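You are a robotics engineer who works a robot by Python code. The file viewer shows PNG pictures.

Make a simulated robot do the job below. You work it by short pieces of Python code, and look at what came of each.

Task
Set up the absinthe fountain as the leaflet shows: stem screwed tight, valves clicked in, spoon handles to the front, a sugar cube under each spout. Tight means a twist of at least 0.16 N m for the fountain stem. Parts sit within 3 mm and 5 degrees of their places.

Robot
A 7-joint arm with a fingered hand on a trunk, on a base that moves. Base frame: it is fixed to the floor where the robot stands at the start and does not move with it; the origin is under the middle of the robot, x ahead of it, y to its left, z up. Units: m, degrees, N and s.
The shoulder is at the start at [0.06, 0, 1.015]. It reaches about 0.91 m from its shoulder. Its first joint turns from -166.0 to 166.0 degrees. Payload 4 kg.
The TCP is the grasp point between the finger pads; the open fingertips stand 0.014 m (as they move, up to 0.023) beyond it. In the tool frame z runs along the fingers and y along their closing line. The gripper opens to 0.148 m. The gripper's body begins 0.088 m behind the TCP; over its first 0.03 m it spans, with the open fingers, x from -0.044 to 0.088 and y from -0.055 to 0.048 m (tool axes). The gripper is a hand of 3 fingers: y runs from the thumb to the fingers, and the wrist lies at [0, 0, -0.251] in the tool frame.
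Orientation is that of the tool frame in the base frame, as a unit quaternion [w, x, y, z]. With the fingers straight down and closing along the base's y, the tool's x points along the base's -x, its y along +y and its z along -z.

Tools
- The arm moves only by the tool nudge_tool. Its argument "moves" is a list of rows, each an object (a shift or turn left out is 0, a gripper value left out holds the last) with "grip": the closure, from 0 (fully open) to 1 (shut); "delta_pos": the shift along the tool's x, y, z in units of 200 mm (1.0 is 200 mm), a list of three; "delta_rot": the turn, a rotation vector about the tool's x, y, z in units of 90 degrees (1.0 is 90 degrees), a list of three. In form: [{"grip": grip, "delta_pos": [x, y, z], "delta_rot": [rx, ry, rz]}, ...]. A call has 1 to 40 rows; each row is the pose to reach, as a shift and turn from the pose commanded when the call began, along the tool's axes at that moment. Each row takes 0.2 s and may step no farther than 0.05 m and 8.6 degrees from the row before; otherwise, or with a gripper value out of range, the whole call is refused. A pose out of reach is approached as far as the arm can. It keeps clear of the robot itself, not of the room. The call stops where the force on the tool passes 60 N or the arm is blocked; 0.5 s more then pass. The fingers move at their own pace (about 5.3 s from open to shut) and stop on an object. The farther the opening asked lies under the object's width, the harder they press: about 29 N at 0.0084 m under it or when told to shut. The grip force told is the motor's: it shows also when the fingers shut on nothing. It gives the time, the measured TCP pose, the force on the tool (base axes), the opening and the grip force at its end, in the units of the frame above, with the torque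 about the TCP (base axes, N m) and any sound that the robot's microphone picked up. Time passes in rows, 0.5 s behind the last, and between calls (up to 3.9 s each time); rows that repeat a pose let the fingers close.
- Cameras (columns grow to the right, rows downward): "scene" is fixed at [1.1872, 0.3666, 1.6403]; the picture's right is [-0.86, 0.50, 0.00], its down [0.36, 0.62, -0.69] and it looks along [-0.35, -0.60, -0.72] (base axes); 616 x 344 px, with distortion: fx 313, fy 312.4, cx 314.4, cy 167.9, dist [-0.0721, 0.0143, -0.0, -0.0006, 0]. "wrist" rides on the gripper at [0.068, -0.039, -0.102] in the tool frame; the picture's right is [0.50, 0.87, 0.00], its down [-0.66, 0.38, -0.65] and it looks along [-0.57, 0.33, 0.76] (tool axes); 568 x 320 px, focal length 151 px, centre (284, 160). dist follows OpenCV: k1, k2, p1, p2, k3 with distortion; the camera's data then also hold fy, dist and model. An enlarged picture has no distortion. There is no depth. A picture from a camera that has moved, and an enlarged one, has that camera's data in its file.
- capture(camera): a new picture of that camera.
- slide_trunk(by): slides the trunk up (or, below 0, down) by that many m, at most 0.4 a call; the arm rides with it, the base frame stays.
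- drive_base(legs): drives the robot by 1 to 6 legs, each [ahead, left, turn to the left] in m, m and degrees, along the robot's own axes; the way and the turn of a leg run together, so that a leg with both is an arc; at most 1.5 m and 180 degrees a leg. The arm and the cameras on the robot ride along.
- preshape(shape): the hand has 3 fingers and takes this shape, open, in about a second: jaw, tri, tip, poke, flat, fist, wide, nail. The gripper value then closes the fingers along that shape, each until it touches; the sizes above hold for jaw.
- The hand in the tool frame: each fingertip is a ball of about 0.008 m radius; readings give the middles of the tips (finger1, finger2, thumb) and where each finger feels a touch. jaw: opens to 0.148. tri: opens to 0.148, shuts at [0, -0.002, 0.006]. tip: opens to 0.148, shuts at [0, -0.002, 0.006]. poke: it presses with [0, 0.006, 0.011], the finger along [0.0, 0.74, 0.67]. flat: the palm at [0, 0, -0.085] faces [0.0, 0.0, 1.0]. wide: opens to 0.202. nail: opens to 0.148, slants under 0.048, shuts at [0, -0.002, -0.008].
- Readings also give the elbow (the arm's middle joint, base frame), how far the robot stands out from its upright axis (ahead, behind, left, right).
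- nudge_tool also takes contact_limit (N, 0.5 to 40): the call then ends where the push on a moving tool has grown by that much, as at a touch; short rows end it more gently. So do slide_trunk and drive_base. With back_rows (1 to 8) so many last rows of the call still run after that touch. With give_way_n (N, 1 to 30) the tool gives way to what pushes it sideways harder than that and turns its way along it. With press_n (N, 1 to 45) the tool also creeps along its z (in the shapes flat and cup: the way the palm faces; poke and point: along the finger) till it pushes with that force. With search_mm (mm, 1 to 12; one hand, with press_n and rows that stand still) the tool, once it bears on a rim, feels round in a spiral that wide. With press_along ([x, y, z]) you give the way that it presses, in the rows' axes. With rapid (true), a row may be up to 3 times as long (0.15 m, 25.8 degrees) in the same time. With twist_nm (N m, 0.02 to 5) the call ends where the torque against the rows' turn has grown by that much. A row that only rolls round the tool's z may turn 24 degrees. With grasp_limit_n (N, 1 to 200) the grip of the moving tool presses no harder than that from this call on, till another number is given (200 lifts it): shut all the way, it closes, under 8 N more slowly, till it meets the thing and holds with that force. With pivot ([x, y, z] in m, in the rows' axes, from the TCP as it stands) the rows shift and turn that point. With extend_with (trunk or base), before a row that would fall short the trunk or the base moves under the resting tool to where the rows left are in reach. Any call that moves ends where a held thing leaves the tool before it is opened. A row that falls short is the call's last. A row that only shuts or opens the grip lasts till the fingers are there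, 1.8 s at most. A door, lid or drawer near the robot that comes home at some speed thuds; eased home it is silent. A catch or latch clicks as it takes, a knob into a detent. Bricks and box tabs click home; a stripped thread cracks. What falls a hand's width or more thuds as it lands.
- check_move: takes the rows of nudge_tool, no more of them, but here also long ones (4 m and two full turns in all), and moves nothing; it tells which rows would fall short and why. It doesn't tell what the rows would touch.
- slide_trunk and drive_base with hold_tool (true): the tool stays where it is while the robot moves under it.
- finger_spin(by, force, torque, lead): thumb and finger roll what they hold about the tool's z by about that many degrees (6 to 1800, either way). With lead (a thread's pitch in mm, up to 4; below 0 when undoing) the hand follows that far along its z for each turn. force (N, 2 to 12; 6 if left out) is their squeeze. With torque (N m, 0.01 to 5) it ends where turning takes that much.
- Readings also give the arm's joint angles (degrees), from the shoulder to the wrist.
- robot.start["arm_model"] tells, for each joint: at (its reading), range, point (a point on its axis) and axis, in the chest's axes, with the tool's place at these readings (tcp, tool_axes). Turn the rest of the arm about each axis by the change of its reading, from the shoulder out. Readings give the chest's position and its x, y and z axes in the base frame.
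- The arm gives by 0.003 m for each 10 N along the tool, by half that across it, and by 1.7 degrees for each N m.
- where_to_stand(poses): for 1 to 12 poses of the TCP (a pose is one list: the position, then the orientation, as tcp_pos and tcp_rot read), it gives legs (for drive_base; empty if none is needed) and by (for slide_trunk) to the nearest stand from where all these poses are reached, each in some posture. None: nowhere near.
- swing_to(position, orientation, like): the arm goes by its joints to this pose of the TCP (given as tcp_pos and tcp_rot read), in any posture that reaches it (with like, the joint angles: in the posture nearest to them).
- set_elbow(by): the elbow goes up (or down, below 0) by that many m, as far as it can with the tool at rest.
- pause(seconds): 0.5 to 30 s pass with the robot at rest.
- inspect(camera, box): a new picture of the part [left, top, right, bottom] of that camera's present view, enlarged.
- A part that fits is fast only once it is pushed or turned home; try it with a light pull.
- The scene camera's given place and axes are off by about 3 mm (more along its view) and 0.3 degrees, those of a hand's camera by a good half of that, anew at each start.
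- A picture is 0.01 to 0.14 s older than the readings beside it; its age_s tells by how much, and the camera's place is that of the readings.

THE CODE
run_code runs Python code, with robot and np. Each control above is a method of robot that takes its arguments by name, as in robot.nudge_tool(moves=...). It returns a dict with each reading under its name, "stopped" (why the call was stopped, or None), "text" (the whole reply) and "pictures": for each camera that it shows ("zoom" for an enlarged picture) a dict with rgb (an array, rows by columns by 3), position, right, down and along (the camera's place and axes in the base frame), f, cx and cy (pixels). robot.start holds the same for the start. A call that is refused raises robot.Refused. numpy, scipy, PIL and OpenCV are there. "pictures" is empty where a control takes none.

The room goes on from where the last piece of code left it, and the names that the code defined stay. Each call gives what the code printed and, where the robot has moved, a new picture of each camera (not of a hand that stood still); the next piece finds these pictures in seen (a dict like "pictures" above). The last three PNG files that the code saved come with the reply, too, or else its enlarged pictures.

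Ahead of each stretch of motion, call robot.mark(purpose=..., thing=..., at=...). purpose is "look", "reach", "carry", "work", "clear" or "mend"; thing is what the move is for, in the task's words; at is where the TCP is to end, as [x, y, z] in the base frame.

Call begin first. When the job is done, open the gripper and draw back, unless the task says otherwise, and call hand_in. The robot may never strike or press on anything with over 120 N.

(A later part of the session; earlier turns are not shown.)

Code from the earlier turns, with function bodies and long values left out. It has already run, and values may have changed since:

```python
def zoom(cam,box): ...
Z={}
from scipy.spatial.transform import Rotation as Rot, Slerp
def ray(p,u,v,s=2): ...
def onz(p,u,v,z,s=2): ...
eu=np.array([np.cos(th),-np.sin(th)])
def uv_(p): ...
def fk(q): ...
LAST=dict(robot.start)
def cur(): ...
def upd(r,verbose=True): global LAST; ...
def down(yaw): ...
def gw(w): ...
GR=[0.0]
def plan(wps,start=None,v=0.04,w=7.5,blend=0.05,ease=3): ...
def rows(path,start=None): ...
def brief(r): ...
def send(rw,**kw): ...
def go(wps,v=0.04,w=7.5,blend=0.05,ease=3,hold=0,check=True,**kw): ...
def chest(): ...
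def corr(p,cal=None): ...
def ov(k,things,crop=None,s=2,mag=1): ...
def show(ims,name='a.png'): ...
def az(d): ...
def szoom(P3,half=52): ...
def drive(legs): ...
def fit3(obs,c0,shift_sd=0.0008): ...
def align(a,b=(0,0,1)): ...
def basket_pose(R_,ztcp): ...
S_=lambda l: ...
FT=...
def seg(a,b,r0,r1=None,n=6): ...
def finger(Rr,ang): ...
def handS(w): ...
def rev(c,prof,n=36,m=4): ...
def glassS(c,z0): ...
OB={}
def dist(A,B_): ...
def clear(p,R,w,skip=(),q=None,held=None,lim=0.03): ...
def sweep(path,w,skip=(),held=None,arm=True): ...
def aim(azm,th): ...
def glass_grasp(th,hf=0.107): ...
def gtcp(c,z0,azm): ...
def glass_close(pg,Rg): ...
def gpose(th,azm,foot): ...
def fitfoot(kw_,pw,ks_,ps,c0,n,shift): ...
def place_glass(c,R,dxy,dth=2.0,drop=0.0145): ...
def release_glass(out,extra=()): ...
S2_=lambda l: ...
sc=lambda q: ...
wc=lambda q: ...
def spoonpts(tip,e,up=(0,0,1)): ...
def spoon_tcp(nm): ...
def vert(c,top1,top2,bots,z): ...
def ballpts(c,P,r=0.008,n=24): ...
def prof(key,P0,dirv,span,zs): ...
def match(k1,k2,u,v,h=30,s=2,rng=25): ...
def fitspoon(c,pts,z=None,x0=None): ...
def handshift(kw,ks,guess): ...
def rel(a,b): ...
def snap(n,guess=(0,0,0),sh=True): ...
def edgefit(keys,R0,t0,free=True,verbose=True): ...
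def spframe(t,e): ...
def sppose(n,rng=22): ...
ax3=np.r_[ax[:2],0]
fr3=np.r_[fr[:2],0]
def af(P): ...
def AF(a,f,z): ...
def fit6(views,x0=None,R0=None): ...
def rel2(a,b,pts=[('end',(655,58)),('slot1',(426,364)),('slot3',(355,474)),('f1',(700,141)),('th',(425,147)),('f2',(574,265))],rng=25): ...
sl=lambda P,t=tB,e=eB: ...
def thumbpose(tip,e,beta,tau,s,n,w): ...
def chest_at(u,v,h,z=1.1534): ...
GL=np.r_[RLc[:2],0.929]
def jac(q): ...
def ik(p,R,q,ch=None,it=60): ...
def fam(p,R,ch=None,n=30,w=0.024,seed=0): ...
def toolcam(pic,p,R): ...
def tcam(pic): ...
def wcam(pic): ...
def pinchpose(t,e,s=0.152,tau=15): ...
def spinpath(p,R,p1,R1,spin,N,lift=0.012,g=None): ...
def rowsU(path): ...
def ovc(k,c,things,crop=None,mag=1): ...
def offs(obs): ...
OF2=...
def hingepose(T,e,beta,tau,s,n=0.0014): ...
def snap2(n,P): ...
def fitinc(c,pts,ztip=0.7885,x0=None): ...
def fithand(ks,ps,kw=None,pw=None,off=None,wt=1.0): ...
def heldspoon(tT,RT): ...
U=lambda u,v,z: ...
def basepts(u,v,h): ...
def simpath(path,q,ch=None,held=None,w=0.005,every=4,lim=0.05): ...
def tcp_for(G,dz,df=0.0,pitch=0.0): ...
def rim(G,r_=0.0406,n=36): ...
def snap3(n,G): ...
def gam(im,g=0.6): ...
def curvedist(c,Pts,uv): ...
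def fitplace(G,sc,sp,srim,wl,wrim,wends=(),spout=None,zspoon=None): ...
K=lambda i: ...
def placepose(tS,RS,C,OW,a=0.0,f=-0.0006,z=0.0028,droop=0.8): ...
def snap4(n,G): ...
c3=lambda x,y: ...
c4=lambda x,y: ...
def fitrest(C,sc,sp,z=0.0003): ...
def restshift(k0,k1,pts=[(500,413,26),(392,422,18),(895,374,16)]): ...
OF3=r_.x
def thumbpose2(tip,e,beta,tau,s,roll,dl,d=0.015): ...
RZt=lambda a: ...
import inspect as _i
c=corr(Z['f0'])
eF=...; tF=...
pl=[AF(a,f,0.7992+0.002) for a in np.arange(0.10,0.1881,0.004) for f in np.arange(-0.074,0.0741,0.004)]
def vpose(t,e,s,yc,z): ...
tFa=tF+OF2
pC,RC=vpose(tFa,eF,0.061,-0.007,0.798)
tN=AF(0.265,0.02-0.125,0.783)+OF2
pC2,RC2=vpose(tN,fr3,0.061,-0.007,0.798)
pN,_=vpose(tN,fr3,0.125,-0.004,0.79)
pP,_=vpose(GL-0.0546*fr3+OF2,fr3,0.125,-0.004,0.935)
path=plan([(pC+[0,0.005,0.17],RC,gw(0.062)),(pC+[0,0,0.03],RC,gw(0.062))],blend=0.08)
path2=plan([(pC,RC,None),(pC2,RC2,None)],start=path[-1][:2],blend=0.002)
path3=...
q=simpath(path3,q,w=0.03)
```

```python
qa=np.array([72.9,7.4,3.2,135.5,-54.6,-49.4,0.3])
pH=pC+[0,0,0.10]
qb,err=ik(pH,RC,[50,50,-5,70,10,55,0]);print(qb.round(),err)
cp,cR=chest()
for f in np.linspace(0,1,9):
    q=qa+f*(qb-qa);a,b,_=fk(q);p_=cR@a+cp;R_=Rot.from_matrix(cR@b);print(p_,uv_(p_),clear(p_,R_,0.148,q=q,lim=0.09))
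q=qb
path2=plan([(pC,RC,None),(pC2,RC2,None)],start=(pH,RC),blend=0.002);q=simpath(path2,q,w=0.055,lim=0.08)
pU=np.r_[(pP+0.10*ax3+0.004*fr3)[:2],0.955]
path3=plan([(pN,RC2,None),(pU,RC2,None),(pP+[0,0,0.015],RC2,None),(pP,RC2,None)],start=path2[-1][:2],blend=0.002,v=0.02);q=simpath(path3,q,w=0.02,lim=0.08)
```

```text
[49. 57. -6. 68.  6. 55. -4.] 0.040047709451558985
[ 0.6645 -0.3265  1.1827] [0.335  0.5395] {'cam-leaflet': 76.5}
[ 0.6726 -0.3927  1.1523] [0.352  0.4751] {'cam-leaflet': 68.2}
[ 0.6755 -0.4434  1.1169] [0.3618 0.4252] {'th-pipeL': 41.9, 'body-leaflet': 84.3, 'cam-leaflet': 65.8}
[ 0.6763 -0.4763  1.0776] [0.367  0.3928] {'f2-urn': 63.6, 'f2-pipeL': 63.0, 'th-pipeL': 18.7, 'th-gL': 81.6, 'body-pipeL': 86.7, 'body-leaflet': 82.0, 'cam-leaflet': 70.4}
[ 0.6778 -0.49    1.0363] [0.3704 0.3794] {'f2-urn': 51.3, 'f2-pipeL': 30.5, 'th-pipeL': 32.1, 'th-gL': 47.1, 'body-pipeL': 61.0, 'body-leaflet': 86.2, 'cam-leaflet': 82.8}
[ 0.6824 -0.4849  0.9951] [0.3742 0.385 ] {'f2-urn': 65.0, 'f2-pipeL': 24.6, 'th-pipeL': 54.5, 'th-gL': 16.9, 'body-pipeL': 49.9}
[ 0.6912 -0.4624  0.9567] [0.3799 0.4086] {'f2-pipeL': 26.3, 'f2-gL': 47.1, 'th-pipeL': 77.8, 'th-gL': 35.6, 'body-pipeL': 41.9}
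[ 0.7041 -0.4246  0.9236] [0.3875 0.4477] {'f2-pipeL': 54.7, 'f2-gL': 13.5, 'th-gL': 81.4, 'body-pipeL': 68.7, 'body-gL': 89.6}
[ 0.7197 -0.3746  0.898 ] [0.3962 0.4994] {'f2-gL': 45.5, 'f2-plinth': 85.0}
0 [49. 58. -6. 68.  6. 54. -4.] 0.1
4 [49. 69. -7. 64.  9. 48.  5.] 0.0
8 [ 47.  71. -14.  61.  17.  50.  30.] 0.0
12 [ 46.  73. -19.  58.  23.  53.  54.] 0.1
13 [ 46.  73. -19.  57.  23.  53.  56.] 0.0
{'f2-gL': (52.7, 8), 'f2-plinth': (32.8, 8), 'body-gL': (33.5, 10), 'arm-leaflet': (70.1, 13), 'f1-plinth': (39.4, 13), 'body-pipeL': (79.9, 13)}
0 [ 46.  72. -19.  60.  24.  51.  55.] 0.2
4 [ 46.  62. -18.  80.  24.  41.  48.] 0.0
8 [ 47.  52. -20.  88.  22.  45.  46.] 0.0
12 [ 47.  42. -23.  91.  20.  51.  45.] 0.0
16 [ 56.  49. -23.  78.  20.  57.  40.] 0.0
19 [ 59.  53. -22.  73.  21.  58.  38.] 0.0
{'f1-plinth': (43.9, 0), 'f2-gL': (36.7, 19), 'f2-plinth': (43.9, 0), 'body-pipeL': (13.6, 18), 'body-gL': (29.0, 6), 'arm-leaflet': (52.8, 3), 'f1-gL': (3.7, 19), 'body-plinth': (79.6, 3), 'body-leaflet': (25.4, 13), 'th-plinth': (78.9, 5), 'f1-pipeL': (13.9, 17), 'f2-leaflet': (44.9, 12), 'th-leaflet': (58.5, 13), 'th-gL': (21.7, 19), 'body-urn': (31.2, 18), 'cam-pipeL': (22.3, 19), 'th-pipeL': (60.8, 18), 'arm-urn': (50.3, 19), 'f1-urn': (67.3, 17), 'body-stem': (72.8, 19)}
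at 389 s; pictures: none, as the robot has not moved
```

```python
for off in ([0,0.03,0.2],[-0.01,0.05,0.17],[0,0.04,0.14]):
    pH=pC+off
    qb,err=ik(pH,RC,[55,35,0,90,-5,55,0]);print(off,qb.round(),err)
    for f in np.linspace(0,1,7):
        q=qa+f*(qb-qa);a,b,_=fk(q);p_=cR@a+cp;R_=Rot.from_matrix(cR@b);print(' ',p_,uv_(p_),clear(p_,R_,0.0 if f<1 else 0.148,q=q,lim=0.09))
```

```text
[0, 0.03, 0.2] [52. 45.  3. 72. -2. 63.  3.] 0.0020206386200718905
  [ 0.6645 -0.3265  1.1827] [0.335  0.5395] {'cam-leaflet': 76.5}
  [ 0.6766 -0.4008  1.1504] [0.357  0.4676] {'cam-leaflet': 75.0}
  [ 0.6817 -0.4487  1.1151] [0.3686 0.4208] {'th-pipeL': 86.2, 'cam-leaflet': 83.5}
  [ 0.6857 -0.4658  1.0776] [0.3749 0.4044] {'f1-pipeL': 76.4, 'f2-pipeL': 68.2, 'th-pipeL': 58.2}
  [ 0.6929 -0.4514  1.0415] [0.38   0.4197] {'f1-pipeL': 77.3, 'f2-pipeL': 60.9, 'th-pipeL': 65.6}
  [ 0.7048 -0.4087  1.0129] [0.3861 0.4636] {'f2-pipeL': 80.7}
  [ 0.7197 -0.3447  0.998 ] [0.3922 0.5291] {'f2-gL': 87.0}
[-0.01, 0.05, 0.17] [51. 44.  3. 80. -2. 56.  4.] 0.11277030532174402
  [ 0.6645 -0.3265  1.1827] [0.335  0.5395] {'cam-leaflet': 76.5}
  [ 0.6761 -0.3922  1.1458] [0.3554 0.4761] {'cam-leaflet': 70.3}
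  [ 0.6812 -0.4334  1.1051] [0.3661 0.4359] {'cam-leaflet': 74.4}
  [ 0.6845 -0.4464  1.0624] [0.3711 0.4235] {'f1-pipeL': 80.3, 'f2-pipeL': 70.4, 'th-pipeL': 65.7, 'cam-leaflet': 87.4}
  [ 0.6896 -0.4302  1.0215] [0.3739 0.4402] {'f1-pipeL': 89.4, 'f2-pipeL': 64.4, 'th-pipeL': 80.7}
  [ 0.6982 -0.3876  0.9881] [0.3767 0.4836] {'f2-pipeL': 87.1}
  [ 0.7096 -0.3246  0.968 ] [0.3794 0.5475] {'f2-gL': 78.8}
[0, 0.04, 0.14] [51. 49.  3. 77. -2. 55.  4.] 0.002137110615927407
  [ 0.6645 -0.3265  1.1827] [0.335  0.5395] {'cam-leaflet': 76.5}
  [ 0.6784 -0.3947  1.1432] [0.358  0.4739] {'cam-leaflet': 69.2}
  [ 0.686  -0.4383  1.0986] [0.3714 0.4317] {'th-pipeL': 83.9, 'body-leaflet': 88.5, 'cam-leaflet': 74.0}
  [ 0.6914 -0.4531  1.0511] [0.3788 0.4178] {'f1-pipeL': 77.7, 'f2-pipeL': 66.2, 'th-pipeL': 59.7, 'cam-leaflet': 89.2}
  [ 0.6982 -0.4385  1.0046] [0.3836 0.4331] {'f1-gL': 87.4, 'f2-pipeL': 58.4, 'f2-gL': 81.8, 'th-pipeL': 79.0, 'th-gL': 77.9, 'body-pipeL': 86.4}
  [ 0.7079 -0.3971  0.965 ] [0.3875 0.4755] {'f2-pipeL': 84.8, 'f2-gL': 79.7, 'th-gL': 89.3}
  [ 0.7197 -0.3347  0.938 ] [0.3908 0.539 ] {'f2-gL': 69.7}
at 389 s; pictures: none, as the robot has not moved
```

```python
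robot.mark(purpose='mend',thing='spoon',at=[float(x) for x in pC])
pH=pC+[-0.005,0.05,0.17];qb,_=ik(pH,RC,[51,44,3,80,-2,56,4])
x,y,z,w=RC.as_quat()
r=robot.swing_to(position=[float(v) for v in pH],orientation=[float(w),float(x),float(y),float(z)],like=[float(v) for v in qb]);upd(r,False);brief(r)
if not r['stopped'] and r['joint angles'][5]>0:
    r=robot.preshape(shape='nail');upd(r,False);GR[0]=0.0;print(r['text'])
    r=go([(pC+[0,0,0.06],RC,gw(0.062)),(pC+[0,0,0.02],RC,gw(0.062))],v=0.02,grasp_limit_n=5)
    print(r['text']);snap2(110,tF+0.07*eF)
```

```text
{'time_s': 391.0, 'tcp_pos': [0.7133, -0.3256, 0.9687], 'force': [0.1, 0.4, -0.5], 'torque': [0.0, 0.02, 0.0], 'grip_width': 0.0002, 'grip_force': 2.9, 'joint angles': [51.1, 44.5, 3.8, 79.0, -3.2, 56.6, 5.0]} STOP: None
  z axis [-0.0009  0.0018 -1.    ] yaw -129.33 chest z 1.1517
   fingertips: [[0.0058, 0.004, 0.0062], [-0.0069, 0.0025, 0.0063], [0.0004, -0.0083, 0.0061]]
time_s: 391.9
tcp_pos: [0.7134, -0.3258, 0.9687]
tcp_rot: [0.0, 0.904, 0.428, 0.0]
force: [-0.1, -0.4, 0.2]
torque: [0.01, 0.01, 0.0]
grip_width: 0.1408
grip_force: 0.0
shape: nail
fingertips: [[0.066, 0.0379, 0.0071], [-0.0685, 0.0398, 0.0086], [0.0001, -0.0782, 0.0082]]
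joint angles: [51.2, 44.5, 3.9, 79.1, -3.3, 56.6, 4.9]
elbow: [0.477, -0.1605, 1.3685]
trunk travel left (down, up): [-0.587, 0.003]
robot x, y, heading: [0.2081, -0.0103, 12.2]
stands out: [0.51, 0.348, 0.312, 0.498]
chest position: [0.2123, -0.0089, 1.1517]
chest axes: [[0.9775, 0.2111, -0.0001], [-0.2111, 0.9775, 0.0001], [0.0001, -0.0001, 1.0]]
{'time_s': 394.6, 'tcp_pos': [0.7218, -0.3746, 0.8192], 'force': [0.1, -0.4, 0.0], 'torque': [-0.02, -0.01, 0.0], 'grip_width': 0.0621, 'grip_force': 0.0, 'joint angles': [53.6, 65.7, 2.6, 66.2, -3.2, 48.2, 1.1]} STOP: None
  z axis [ 0.  0. -1.] yaw -129.33 chest z 1.1517
   fingertips: [[0.0305, 0.0185, 0.0004], [-0.0307, 0.0183, -0.0004], [-0.0003, -0.0374, 0.0001]]
   joints allow a turn about the tool's z of: [200.0, -200.0]
time_s: 394.6
tcp_pos: [0.7218, -0.3746, 0.8192]
tcp_rot: [0.0, 0.904, 0.428, 0.0]
force: [0.1, -0.4, 0.0]
torque: [-0.02, -0.01, 0.0]
grip_width: 0.0621
grip_force: 0.0
shape: nail
fingertips: [[0.0305, 0.0185, 0.0004], [-0.0307, 0.0183, -0.0004], [-0.0003, -0.0374, 0.0001]]
joint angles: [53.6, 65.7, 2.6, 66.2, -3.2, 48.2, 1.1]
elbow: [0.5115, -0.208, 1.2587]
joints allow a turn about the tool's z of: [200.0, -200.0]
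trunk travel left (down, up): [-0.587, 0.003]
robot x, y, heading: [0.2081, -0.0103, 12.2]
stands out: [0.498, 0.348, 0.312, 0.539]
chest position: [0.2123, -0.009, 1.1517]
chest axes: [[0.9775, 0.2111, -0.0001], [-0.2111, 0.9775, 0.0001], [0.0001, -0.0001, 1.0]]
at 395 s; pictures: scene, wrist, a.png, b.png
```

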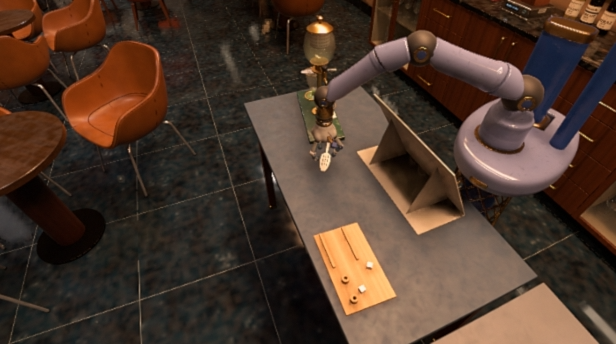

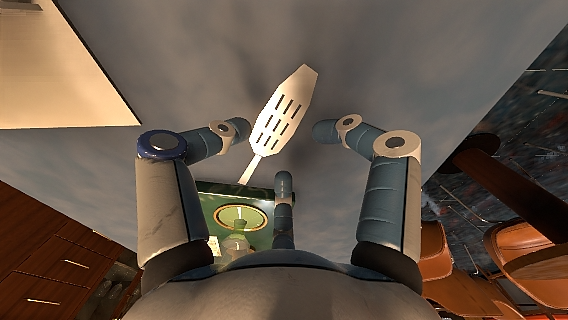

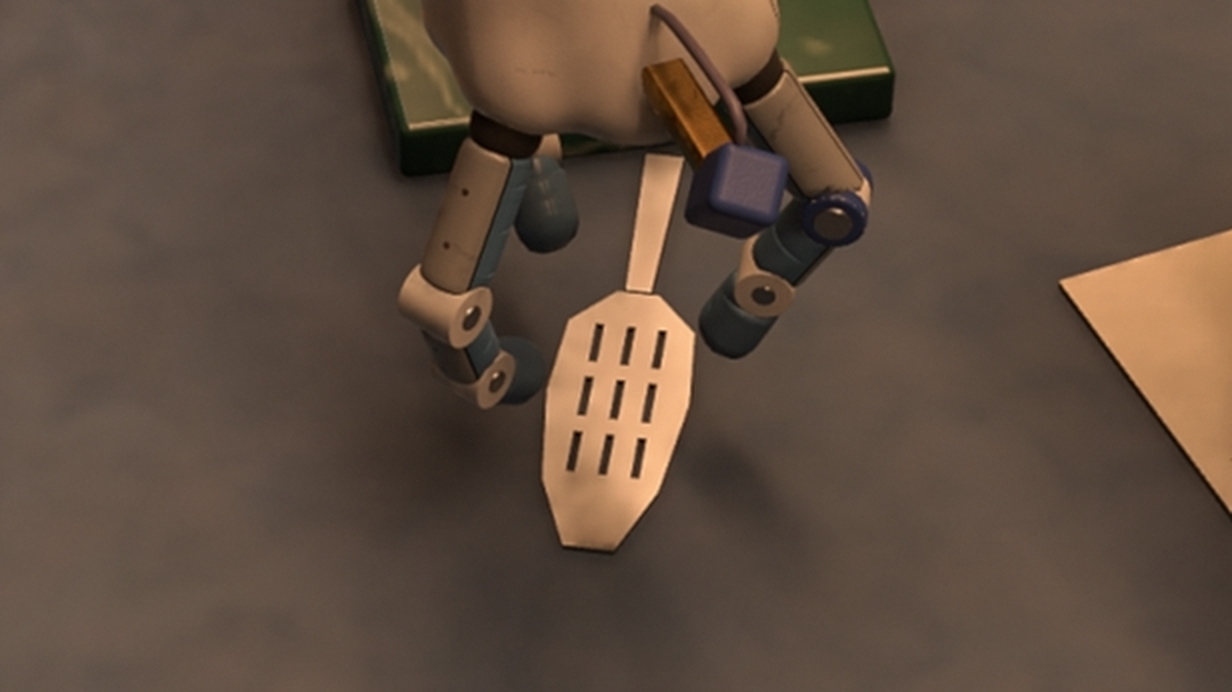

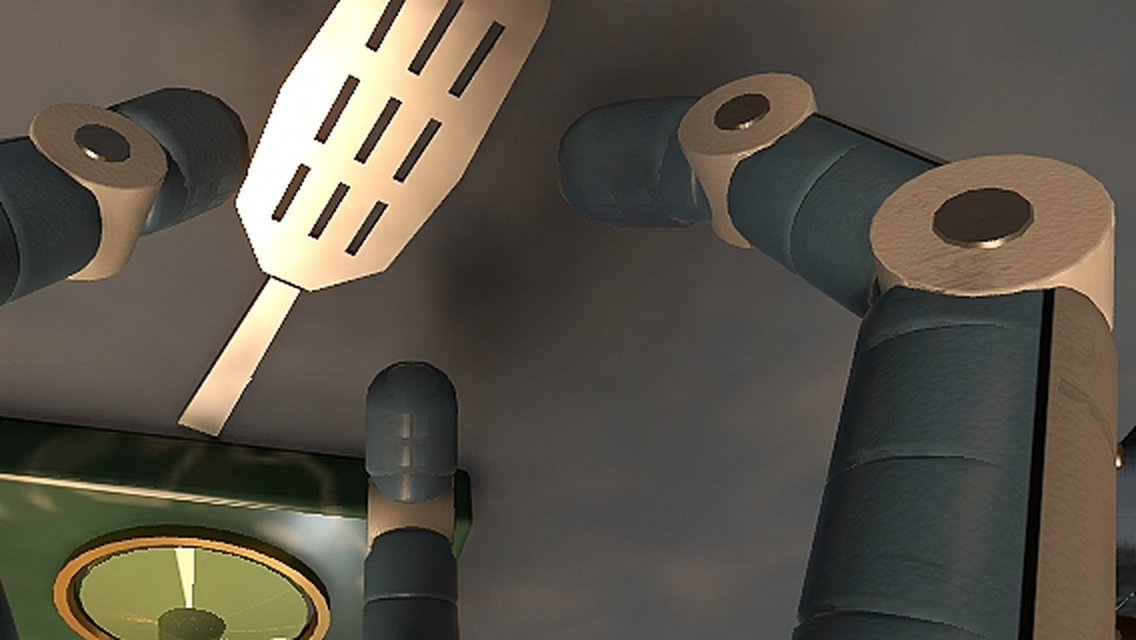

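```python
Z['w110b']=zoom('wrist',[160,55,400,190]);show([ov('w110b',[spoonpts(tF,eF),spoonpts(tFa,eF)])],'a.png')
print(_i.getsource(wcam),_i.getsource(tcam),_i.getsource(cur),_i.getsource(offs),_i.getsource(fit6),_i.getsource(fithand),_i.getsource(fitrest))
```

```text
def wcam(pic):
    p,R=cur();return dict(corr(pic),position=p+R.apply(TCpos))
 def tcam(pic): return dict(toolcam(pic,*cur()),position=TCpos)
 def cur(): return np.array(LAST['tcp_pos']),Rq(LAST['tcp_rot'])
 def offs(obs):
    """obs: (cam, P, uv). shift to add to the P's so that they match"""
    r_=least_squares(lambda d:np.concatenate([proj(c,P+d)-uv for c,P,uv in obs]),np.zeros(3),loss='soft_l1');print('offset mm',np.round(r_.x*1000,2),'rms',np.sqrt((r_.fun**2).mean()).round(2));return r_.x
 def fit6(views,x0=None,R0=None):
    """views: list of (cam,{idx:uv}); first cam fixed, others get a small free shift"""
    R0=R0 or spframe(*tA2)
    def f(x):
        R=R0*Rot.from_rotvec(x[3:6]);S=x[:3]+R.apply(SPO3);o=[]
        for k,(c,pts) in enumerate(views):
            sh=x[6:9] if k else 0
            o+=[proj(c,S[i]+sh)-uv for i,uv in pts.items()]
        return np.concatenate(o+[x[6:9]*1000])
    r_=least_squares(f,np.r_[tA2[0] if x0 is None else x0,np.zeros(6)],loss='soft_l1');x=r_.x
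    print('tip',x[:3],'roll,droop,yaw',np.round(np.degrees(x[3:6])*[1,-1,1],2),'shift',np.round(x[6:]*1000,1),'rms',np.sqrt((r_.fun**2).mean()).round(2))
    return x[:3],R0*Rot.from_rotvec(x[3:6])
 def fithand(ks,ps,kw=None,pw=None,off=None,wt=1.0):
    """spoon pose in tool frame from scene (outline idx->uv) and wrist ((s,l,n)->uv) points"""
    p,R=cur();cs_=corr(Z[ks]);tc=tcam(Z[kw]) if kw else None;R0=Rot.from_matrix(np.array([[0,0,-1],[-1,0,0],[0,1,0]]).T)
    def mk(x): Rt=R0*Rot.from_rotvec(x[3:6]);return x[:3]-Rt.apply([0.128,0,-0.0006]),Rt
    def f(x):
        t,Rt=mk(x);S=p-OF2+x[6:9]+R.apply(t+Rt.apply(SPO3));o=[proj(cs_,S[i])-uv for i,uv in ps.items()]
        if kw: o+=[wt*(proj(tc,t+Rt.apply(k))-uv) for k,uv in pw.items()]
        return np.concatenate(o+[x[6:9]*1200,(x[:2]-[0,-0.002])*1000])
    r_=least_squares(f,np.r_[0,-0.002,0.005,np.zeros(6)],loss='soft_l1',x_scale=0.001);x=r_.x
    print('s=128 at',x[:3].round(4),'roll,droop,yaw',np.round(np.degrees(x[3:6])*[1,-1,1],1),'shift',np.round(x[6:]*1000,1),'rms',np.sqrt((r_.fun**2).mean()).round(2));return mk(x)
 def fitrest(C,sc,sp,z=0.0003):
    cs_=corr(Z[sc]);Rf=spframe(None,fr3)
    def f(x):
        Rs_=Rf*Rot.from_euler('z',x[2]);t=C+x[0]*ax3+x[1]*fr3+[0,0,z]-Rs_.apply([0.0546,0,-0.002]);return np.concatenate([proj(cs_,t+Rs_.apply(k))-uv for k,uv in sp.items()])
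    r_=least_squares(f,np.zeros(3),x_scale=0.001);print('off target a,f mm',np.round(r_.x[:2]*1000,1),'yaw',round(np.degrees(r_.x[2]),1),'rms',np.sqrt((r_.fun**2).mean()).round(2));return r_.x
at 395 s; pictures: a.png
```

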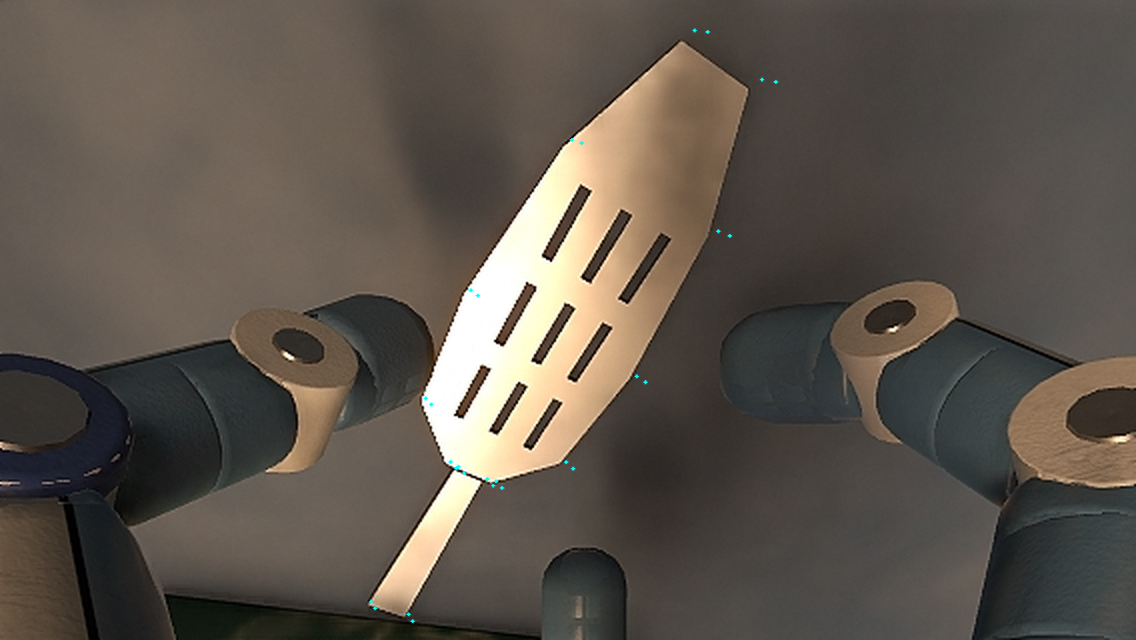

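```python
cw=wcam(Z['w110b'])
pts={13:(748,90),0:(682,41),12:(710,233),1:(561,148),11:(631,381),2:(464,294),10:(562,462),3:(422,399),9:(493,484),4:(445,463),7:(404,616),6:(369,603)}
for pp in (pts,{13-k:v for k,v in pts.items()}):
    t_,e_=fitspoon(cw,pp,None,[tF[0],tF[1],np.arctan2(eF[1],eF[0]),0.783]);print(t_,az(e_),t_-tF)
    p,R=cur();print(R.inv().apply(t_+0.061*e_-p))
```

```text
rms px 86.22
[ 0.7507 -0.3402  0.7532] -130.63504003592737 [-0.0006 -0.0172 -0.0294]
[-0.016  -0.0008  0.066 ]
rms px 1.59
[ 0.7521 -0.3248  0.7838] -129.28162684342908 [ 0.0008 -0.0018  0.0012]
[-0.0033 -0.0081  0.0354]
at 395 s; pictures: none, as the robot has not moved
```

```python
tW,eW=t_,e_
pC,RC=vpose(tW,eW,0.061,-0.0072,0.789)
r=go([(pC+[0,0,0.012],RC,None),(pC+[0,0,0.006],RC,None)],v=0.006,ease=2,contact_limit=2) if False else None
p,R=cur()
path=plan([(pC+[0,0,0.008],RC,None)],v=0.005,ease=1)+[(pC+[0,0,z],RC,GR[0]) for z in np.arange(0.0065,-0.0011,-0.0008)]
r=send(rows(path),contact_limit=1.5);snap2(111,tF+0.07*eF)
```

```text
{'time_s': 397.9, 'tcp_pos': [0.7177, -0.3759, 0.7888], 'force': [-0.8, -0.3, 0.3], 'torque': [0.02, -0.04, -0.03], 'grip_width': 0.0616, 'grip_force': 0.2, 'joint angles': [53.8, 69.2, 2.5, 64.6, -3.2, 46.2, 0.8]} STOP: stopped in row 14: the force on the tool changed by as much as was asked; the commanded pose now lies on the row's line, as far along as the tool got
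  z axis [ 0.  0. -1.] yaw -129.33 chest z 1.1516
   fingertips: [[0.034, 0.0191, -0.0001], [-0.0332, 0.0201, 0.0], [-0.0005, -0.0384, 0.0002]]
   touch: [[0.0307, 0.0209, 0.0099], -, [-0.0002, -0.0406, 0.0094]]
   joints allow a turn about the tool's z of: [200.0, -200.0]
   stopped in row 14: the force on the tool changed by as much as was asked; the commanded pose now lies on the row's line, as far along as the tool got
at 398 s; pictures: scene, wrist, a.png, b.png
```

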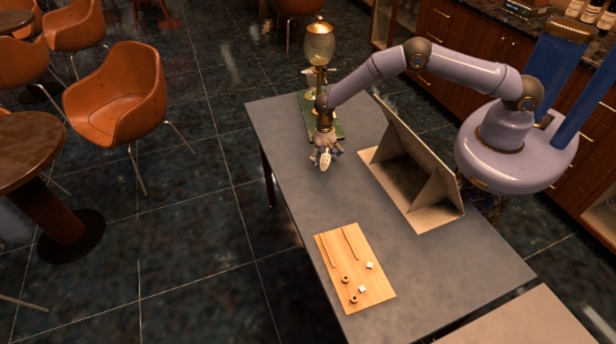

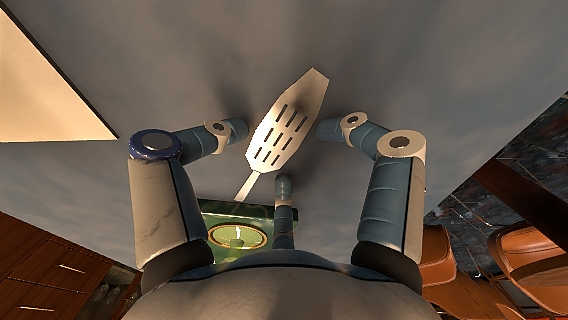

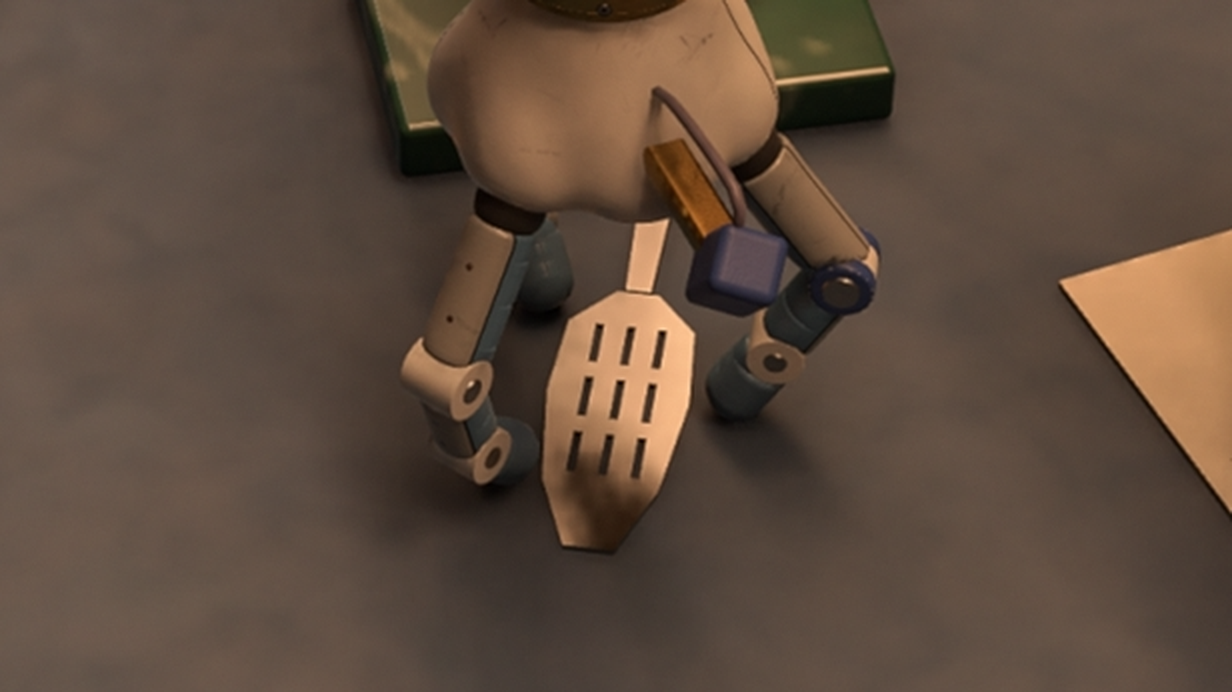

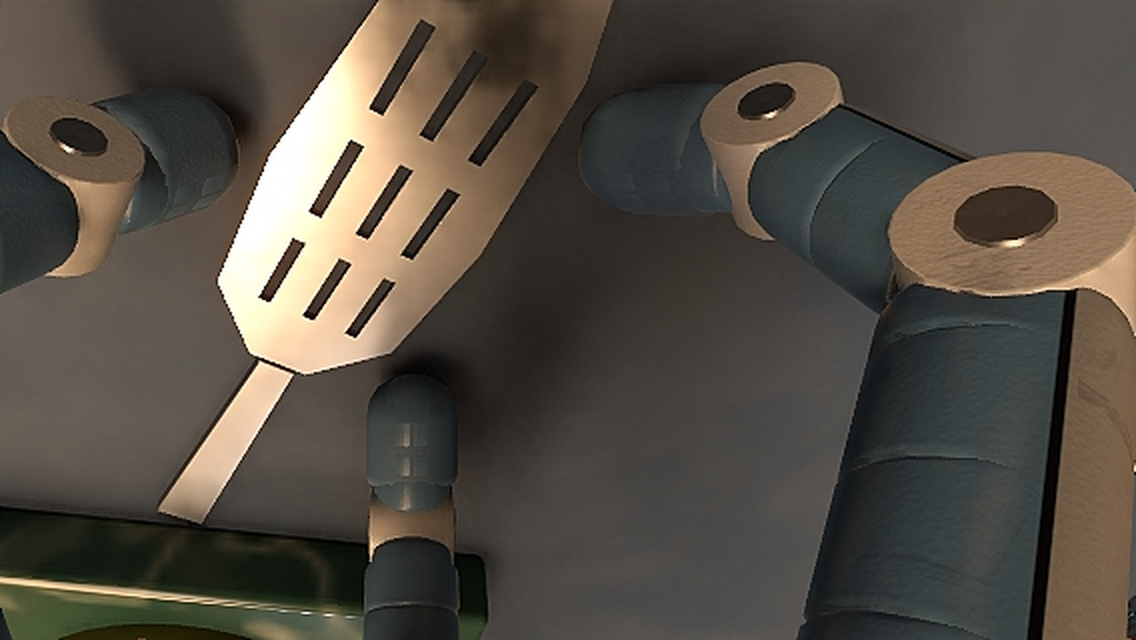

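```python
p,R=cur()
path=[(p-[0,0,0.001*f],R,gw(0.062-0.017*f)) for f in (0.25,0.5,0.75,1)]
r=send(rows(path),grasp_limit_n=3);snap2(112,tF+0.07*eF)
```

```text
{'time_s': 400.4, 'tcp_pos': [0.7194, -0.3745, 0.789], 'force': [0.3, 0.7, -0.1], 'torque': [0.03, 0.02, 0.05], 'grip_width': 0.0474, 'grip_force': 0.0, 'joint angles': [53.7, 69.3, 2.4, 64.7, -3.2, 46.1, 0.9]} STOP: None
  z axis [ 0.  0. -1.] yaw -129.33 chest z 1.1517
   fingertips: [[0.0254, 0.0148, -0.0083], [-0.0258, 0.0148, -0.009], [-0.0003, -0.0306, -0.0081]]
   joints allow a turn about the tool's z of: [200.0, -200.0]
at 400 s; pictures: scene, wrist, a.png, b.png
```

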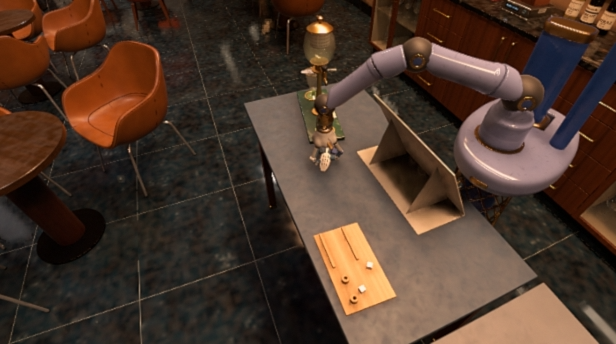

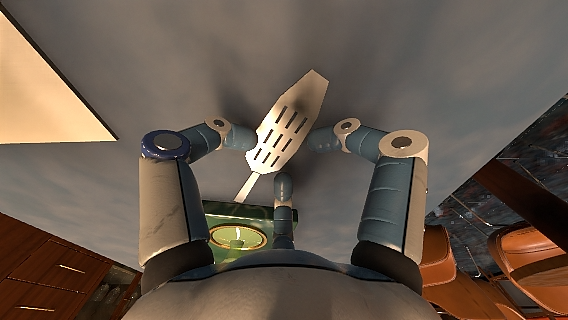

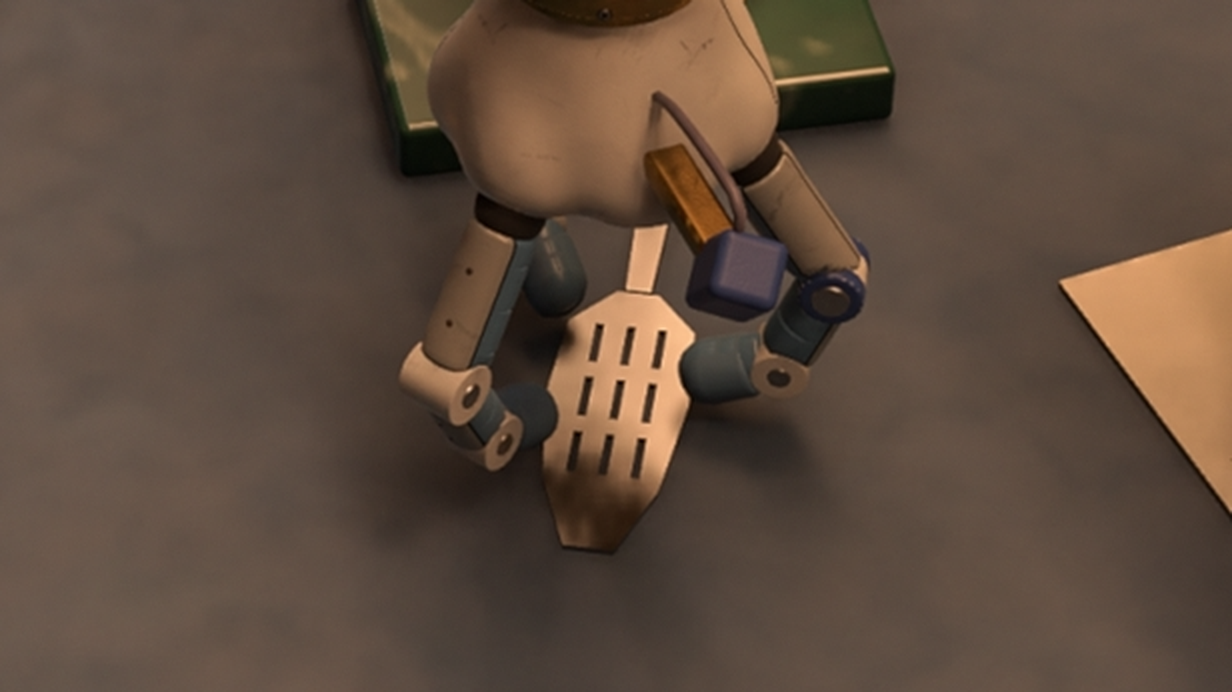

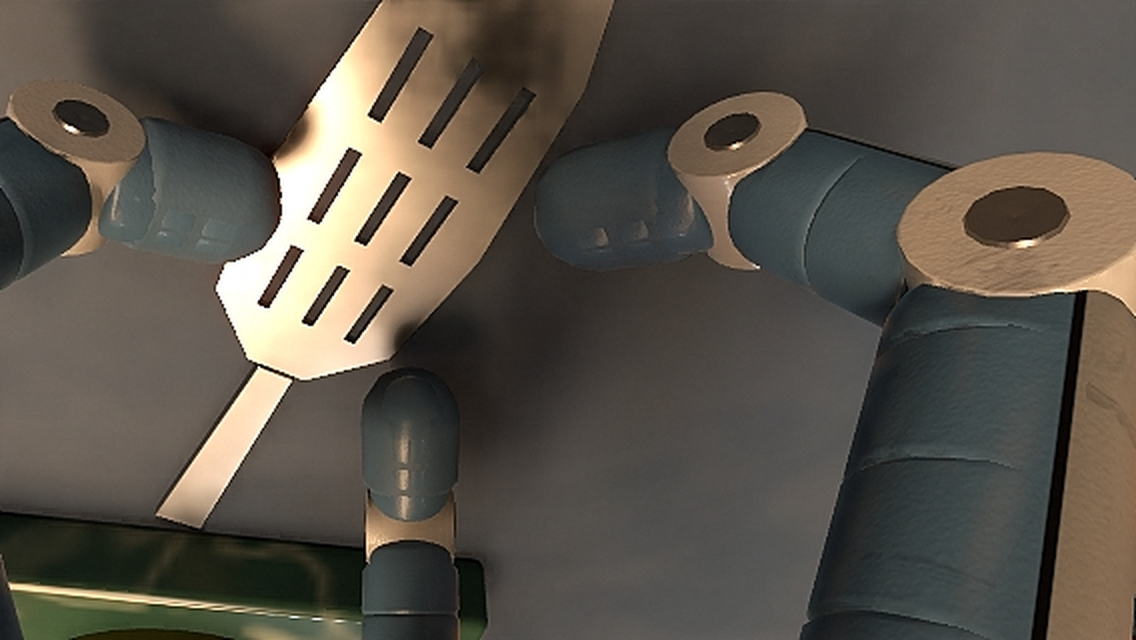

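```python
pC,RC=vpose(tW,eW,0.061,-0.0066,0.789);print(pC)
path=[(pC-[0,0,z],RC,GR[0]) for z in np.arange(0.001,0.0111,0.0007)]
r=send(rows(path),contact_limit=2.5);snap2(113,tF+0.07*eF)
```

```text
[ 0.7186 -0.3762  0.789 ]
{'time_s': 403.5, 'tcp_pos': [0.7165, -0.3761, 0.7812], 'force': [-0.1, 0.4, 1.9], 'torque': [-0.04, -0.03, -0.02], 'grip_width': 0.047, 'grip_force': 0.0, 'joint angles': [54.0, 70.2, 2.4, 64.2, -3.2, 45.7, 0.6]} STOP: stopped in row 13: the force on the tool changed by as much as was asked; the commanded pose now lies on the row's line, as far along as the tool got
  z axis [ 0.  0. -1.] yaw -129.43 chest z 1.1517
   fingertips: [[0.0254, 0.0148, -0.0083], [-0.0263, 0.0157, -0.0079], [-0.0002, -0.0306, -0.0086]]
   touch: [[0.024, 0.01, 0.0004], [-0.024, 0.0104, 0.0001], -]
   joints allow a turn about the tool's z of: [200.0, -200.0]
   stopped in row 13: the force on the tool changed by as much as was asked; the commanded pose now lies on the row's line, as far along as the tool got
at 404 s; pictures: scene, wrist, a.png, b.png
```

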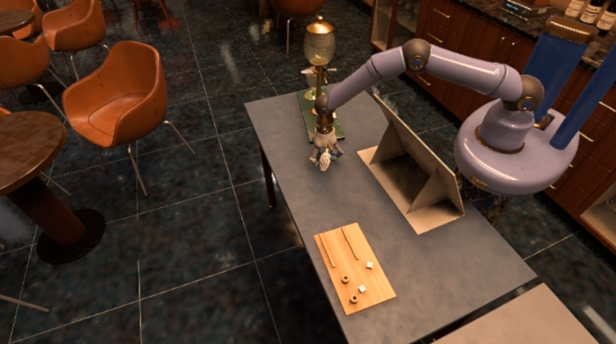

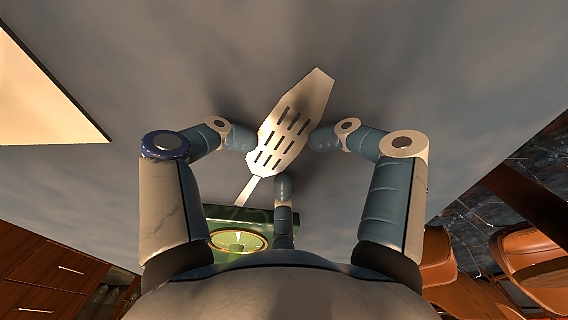

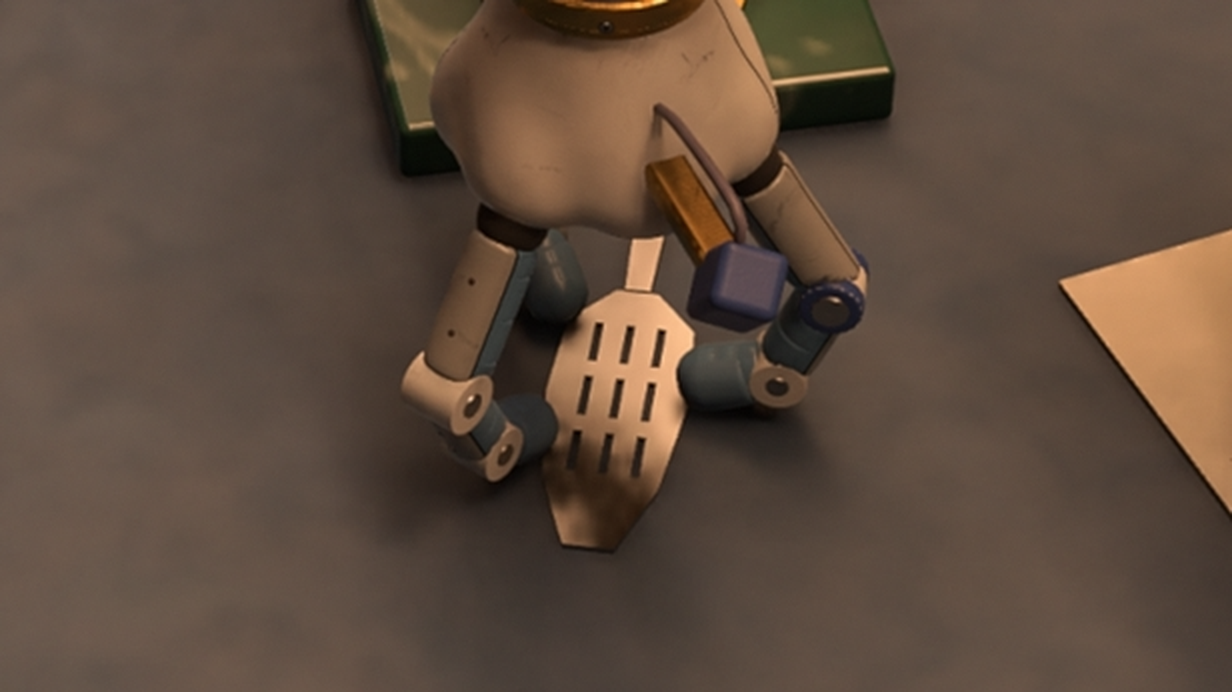

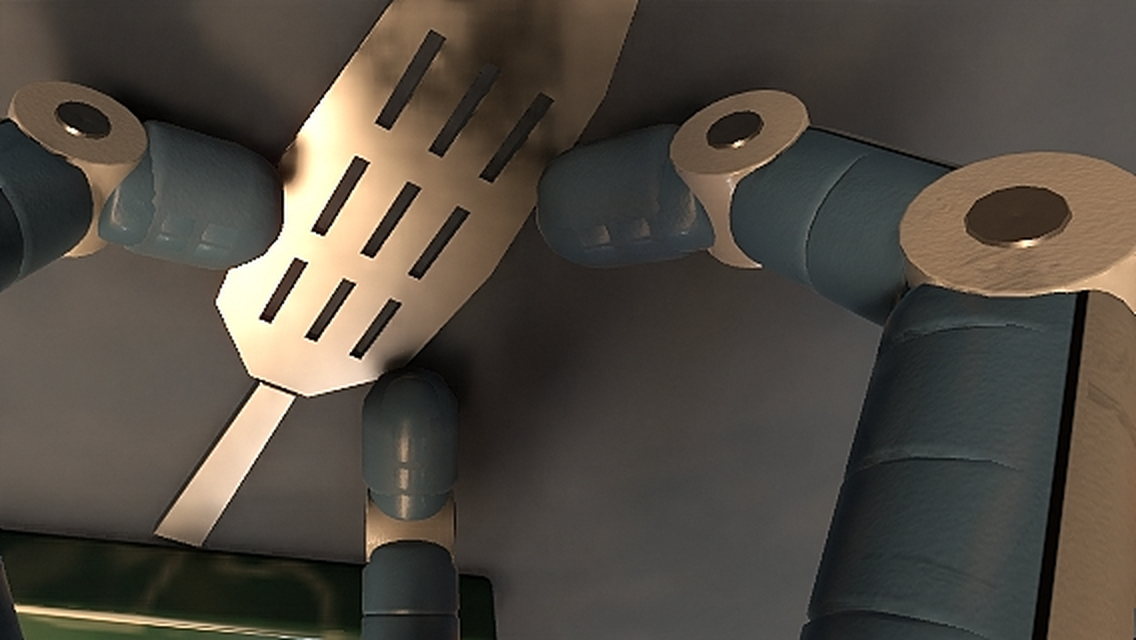

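```python
OF4=tW-tF;OF4[2]=0
tN=AF(0.270,0.02-0.125,0.783)+OF4
p,R=cur()
pC2,RC2=vpose(tN,fr3,0.061,-0.0066,p[2])
robot.mark(purpose='mend',thing='spoon',at=[float(x) for x in pC2])
r=go([(pC2,RC2,None)],w=5,v=0.004,press_n=3);snap2(114,tN+0.07*fr3)
```

```text
{'time_s': 407.3, 'tcp_pos': [0.7179, -0.4036, 0.7813], 'force': [-0.4, 0.6, 2.5], 'torque': [0.08, -0.05, 0.05], 'grip_width': 0.0418, 'grip_force': 0.8, 'joint angles': [48.8, 74.5, -12.2, 55.9, 15.2, 51.2, 60.2]} STOP: None
  z axis [-0.0036  0.0027 -1.    ] yaw 160.19 chest z 1.1517
   fingertips: [[0.0253, 0.0142, -0.0074], [-0.0255, 0.0142, -0.009], [-0.0002, -0.0286, -0.0096]]
   touch: [-, [-0.0291, 0.0124, -0.0015], [0.0003, -0.0279, -0.0004]]
   joints allow a turn about the tool's z of: [130.0, -260.0]
at 407 s; pictures: scene, wrist, a.png, b.png
```

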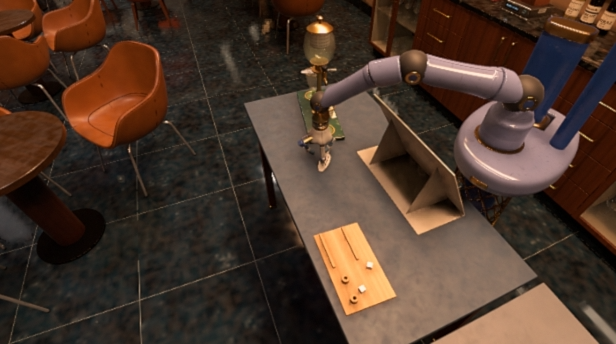

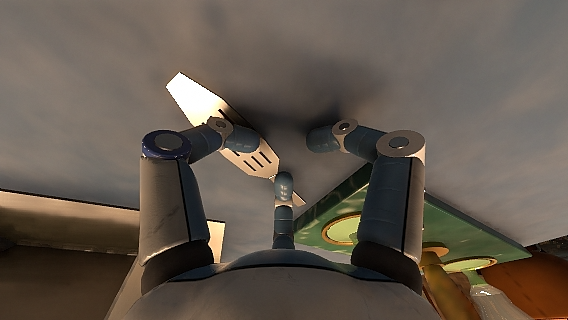

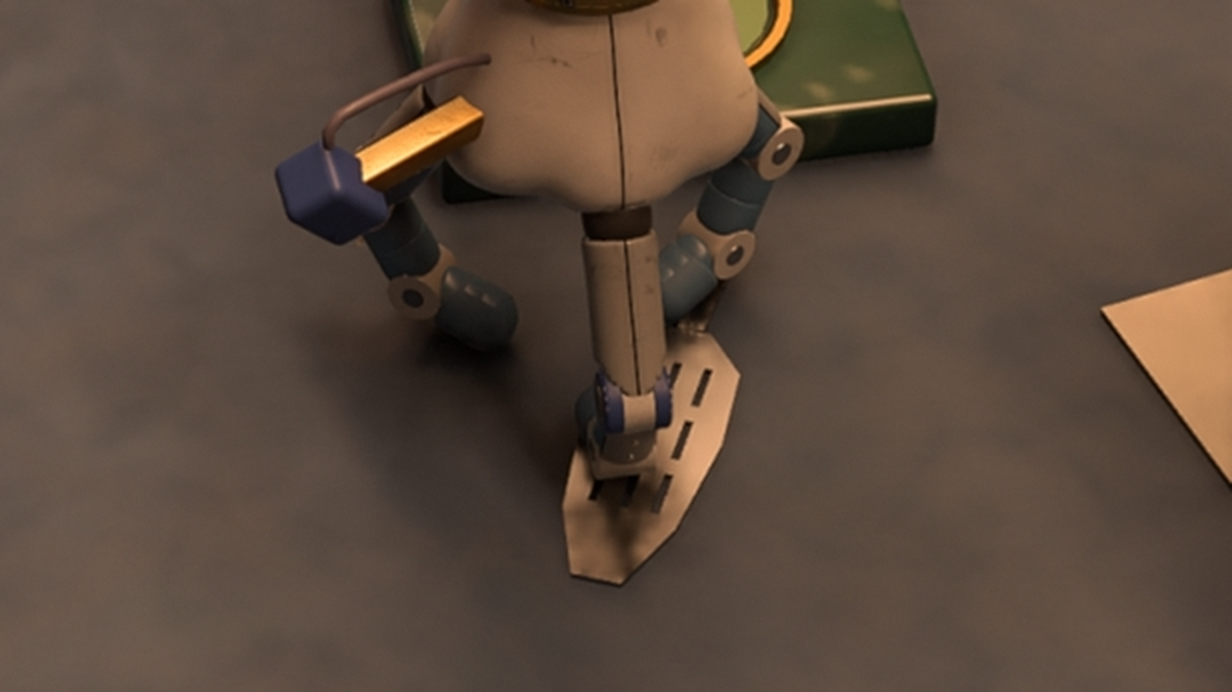

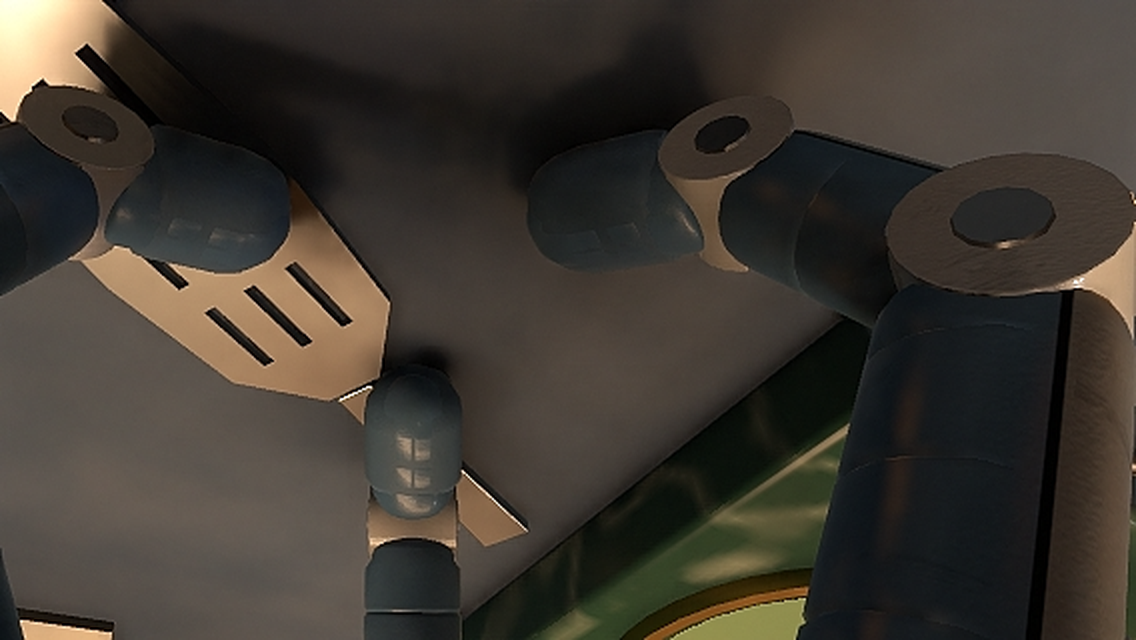

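```python
c=corr(Z['s114']);cw=wcam(Z['w114'])
tF,eF=fitspoon(c,{13:(570,572),0:(621,583),1:(678,529),3:(740,376),4:(711,335),12:(563,505)} ,0.7826,[tF[0],tF[1],np.arctan2(eF[1],eF[0]),0.783]) if False else fitspoon(c,{0:(570,572),13:(621,583),12:(678,529),10:(740,376),9:(711,335),1:(563,505)},0.7826,[tF[0],tF[1],np.arctan2(eF[1],eF[0]),0.783])
t2,e2=fitspoon(c,{13:(570,572),0:(621,583),1:(678,529),3:(740,376),4:(711,335),12:(563,505)},0.7826,[tF[0],tF[1],np.arctan2(eF[1],eF[0]),0.783])
print(tF,az(eF),t2,az(e2))
tF,eF=t2,e2
tW,eW=fitspoon(cw,{10:(390,300),3:(234,383),4:(331,401),7:(527,529),6:(486,546)},0.7825,[tF[0],tF[1],np.arctan2(eF[1],eF[0]),0.783]);print(tW,az(eW),tW+0.12*eW-tF-0.12*eF)
print(af(tF+0.124*eF),af(tF+0.1625*eF))
# finger joints in nail shape, from the hand camera
tc=tcam(Z['w114'])
def onplane(c,uv,n,d):
    o,dr=ray(c,*uv,2);return o+dr*(d-o@n)/(dr@n)
print('thumb DIP',onplane(tc,(90,124),np.array([1.,0,0]),0.008))
n1=np.array([0.5,-0.866,0]);e1=np.array([0.866,0.5,0])
for uv,d in (((721,133),0.008),((1003,215),0.0095)):
    P=onplane(tc,uv,n1,d);print(P@e1,P[2])
Z['s114b']=szoom(cur()[0]+[0.01,-0.02,0.008],24);show([gam(ov('s114b',[]))],'a.png')
```

```text
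rms px 1.16
rms px 54.57
[ 0.7602 -0.3258  0.7826] -136.32267894194257 [ 0.7625 -0.3294  0.7826] -153.77463025326037
rms px 79.41
[ 0.7331 -0.3084  0.7825] -123.22312087168118 [ 0.0126 -0.0263 -0.0001]
[0.2568 0.0231] [0.2291 0.0498]
thumb DIP [ 0.008  -0.0508 -0.0163]
0.04906023386689945 -0.01694407817761491
0.06447461811907307 -0.04830598105418377
at 407 s; pictures: a.png
```

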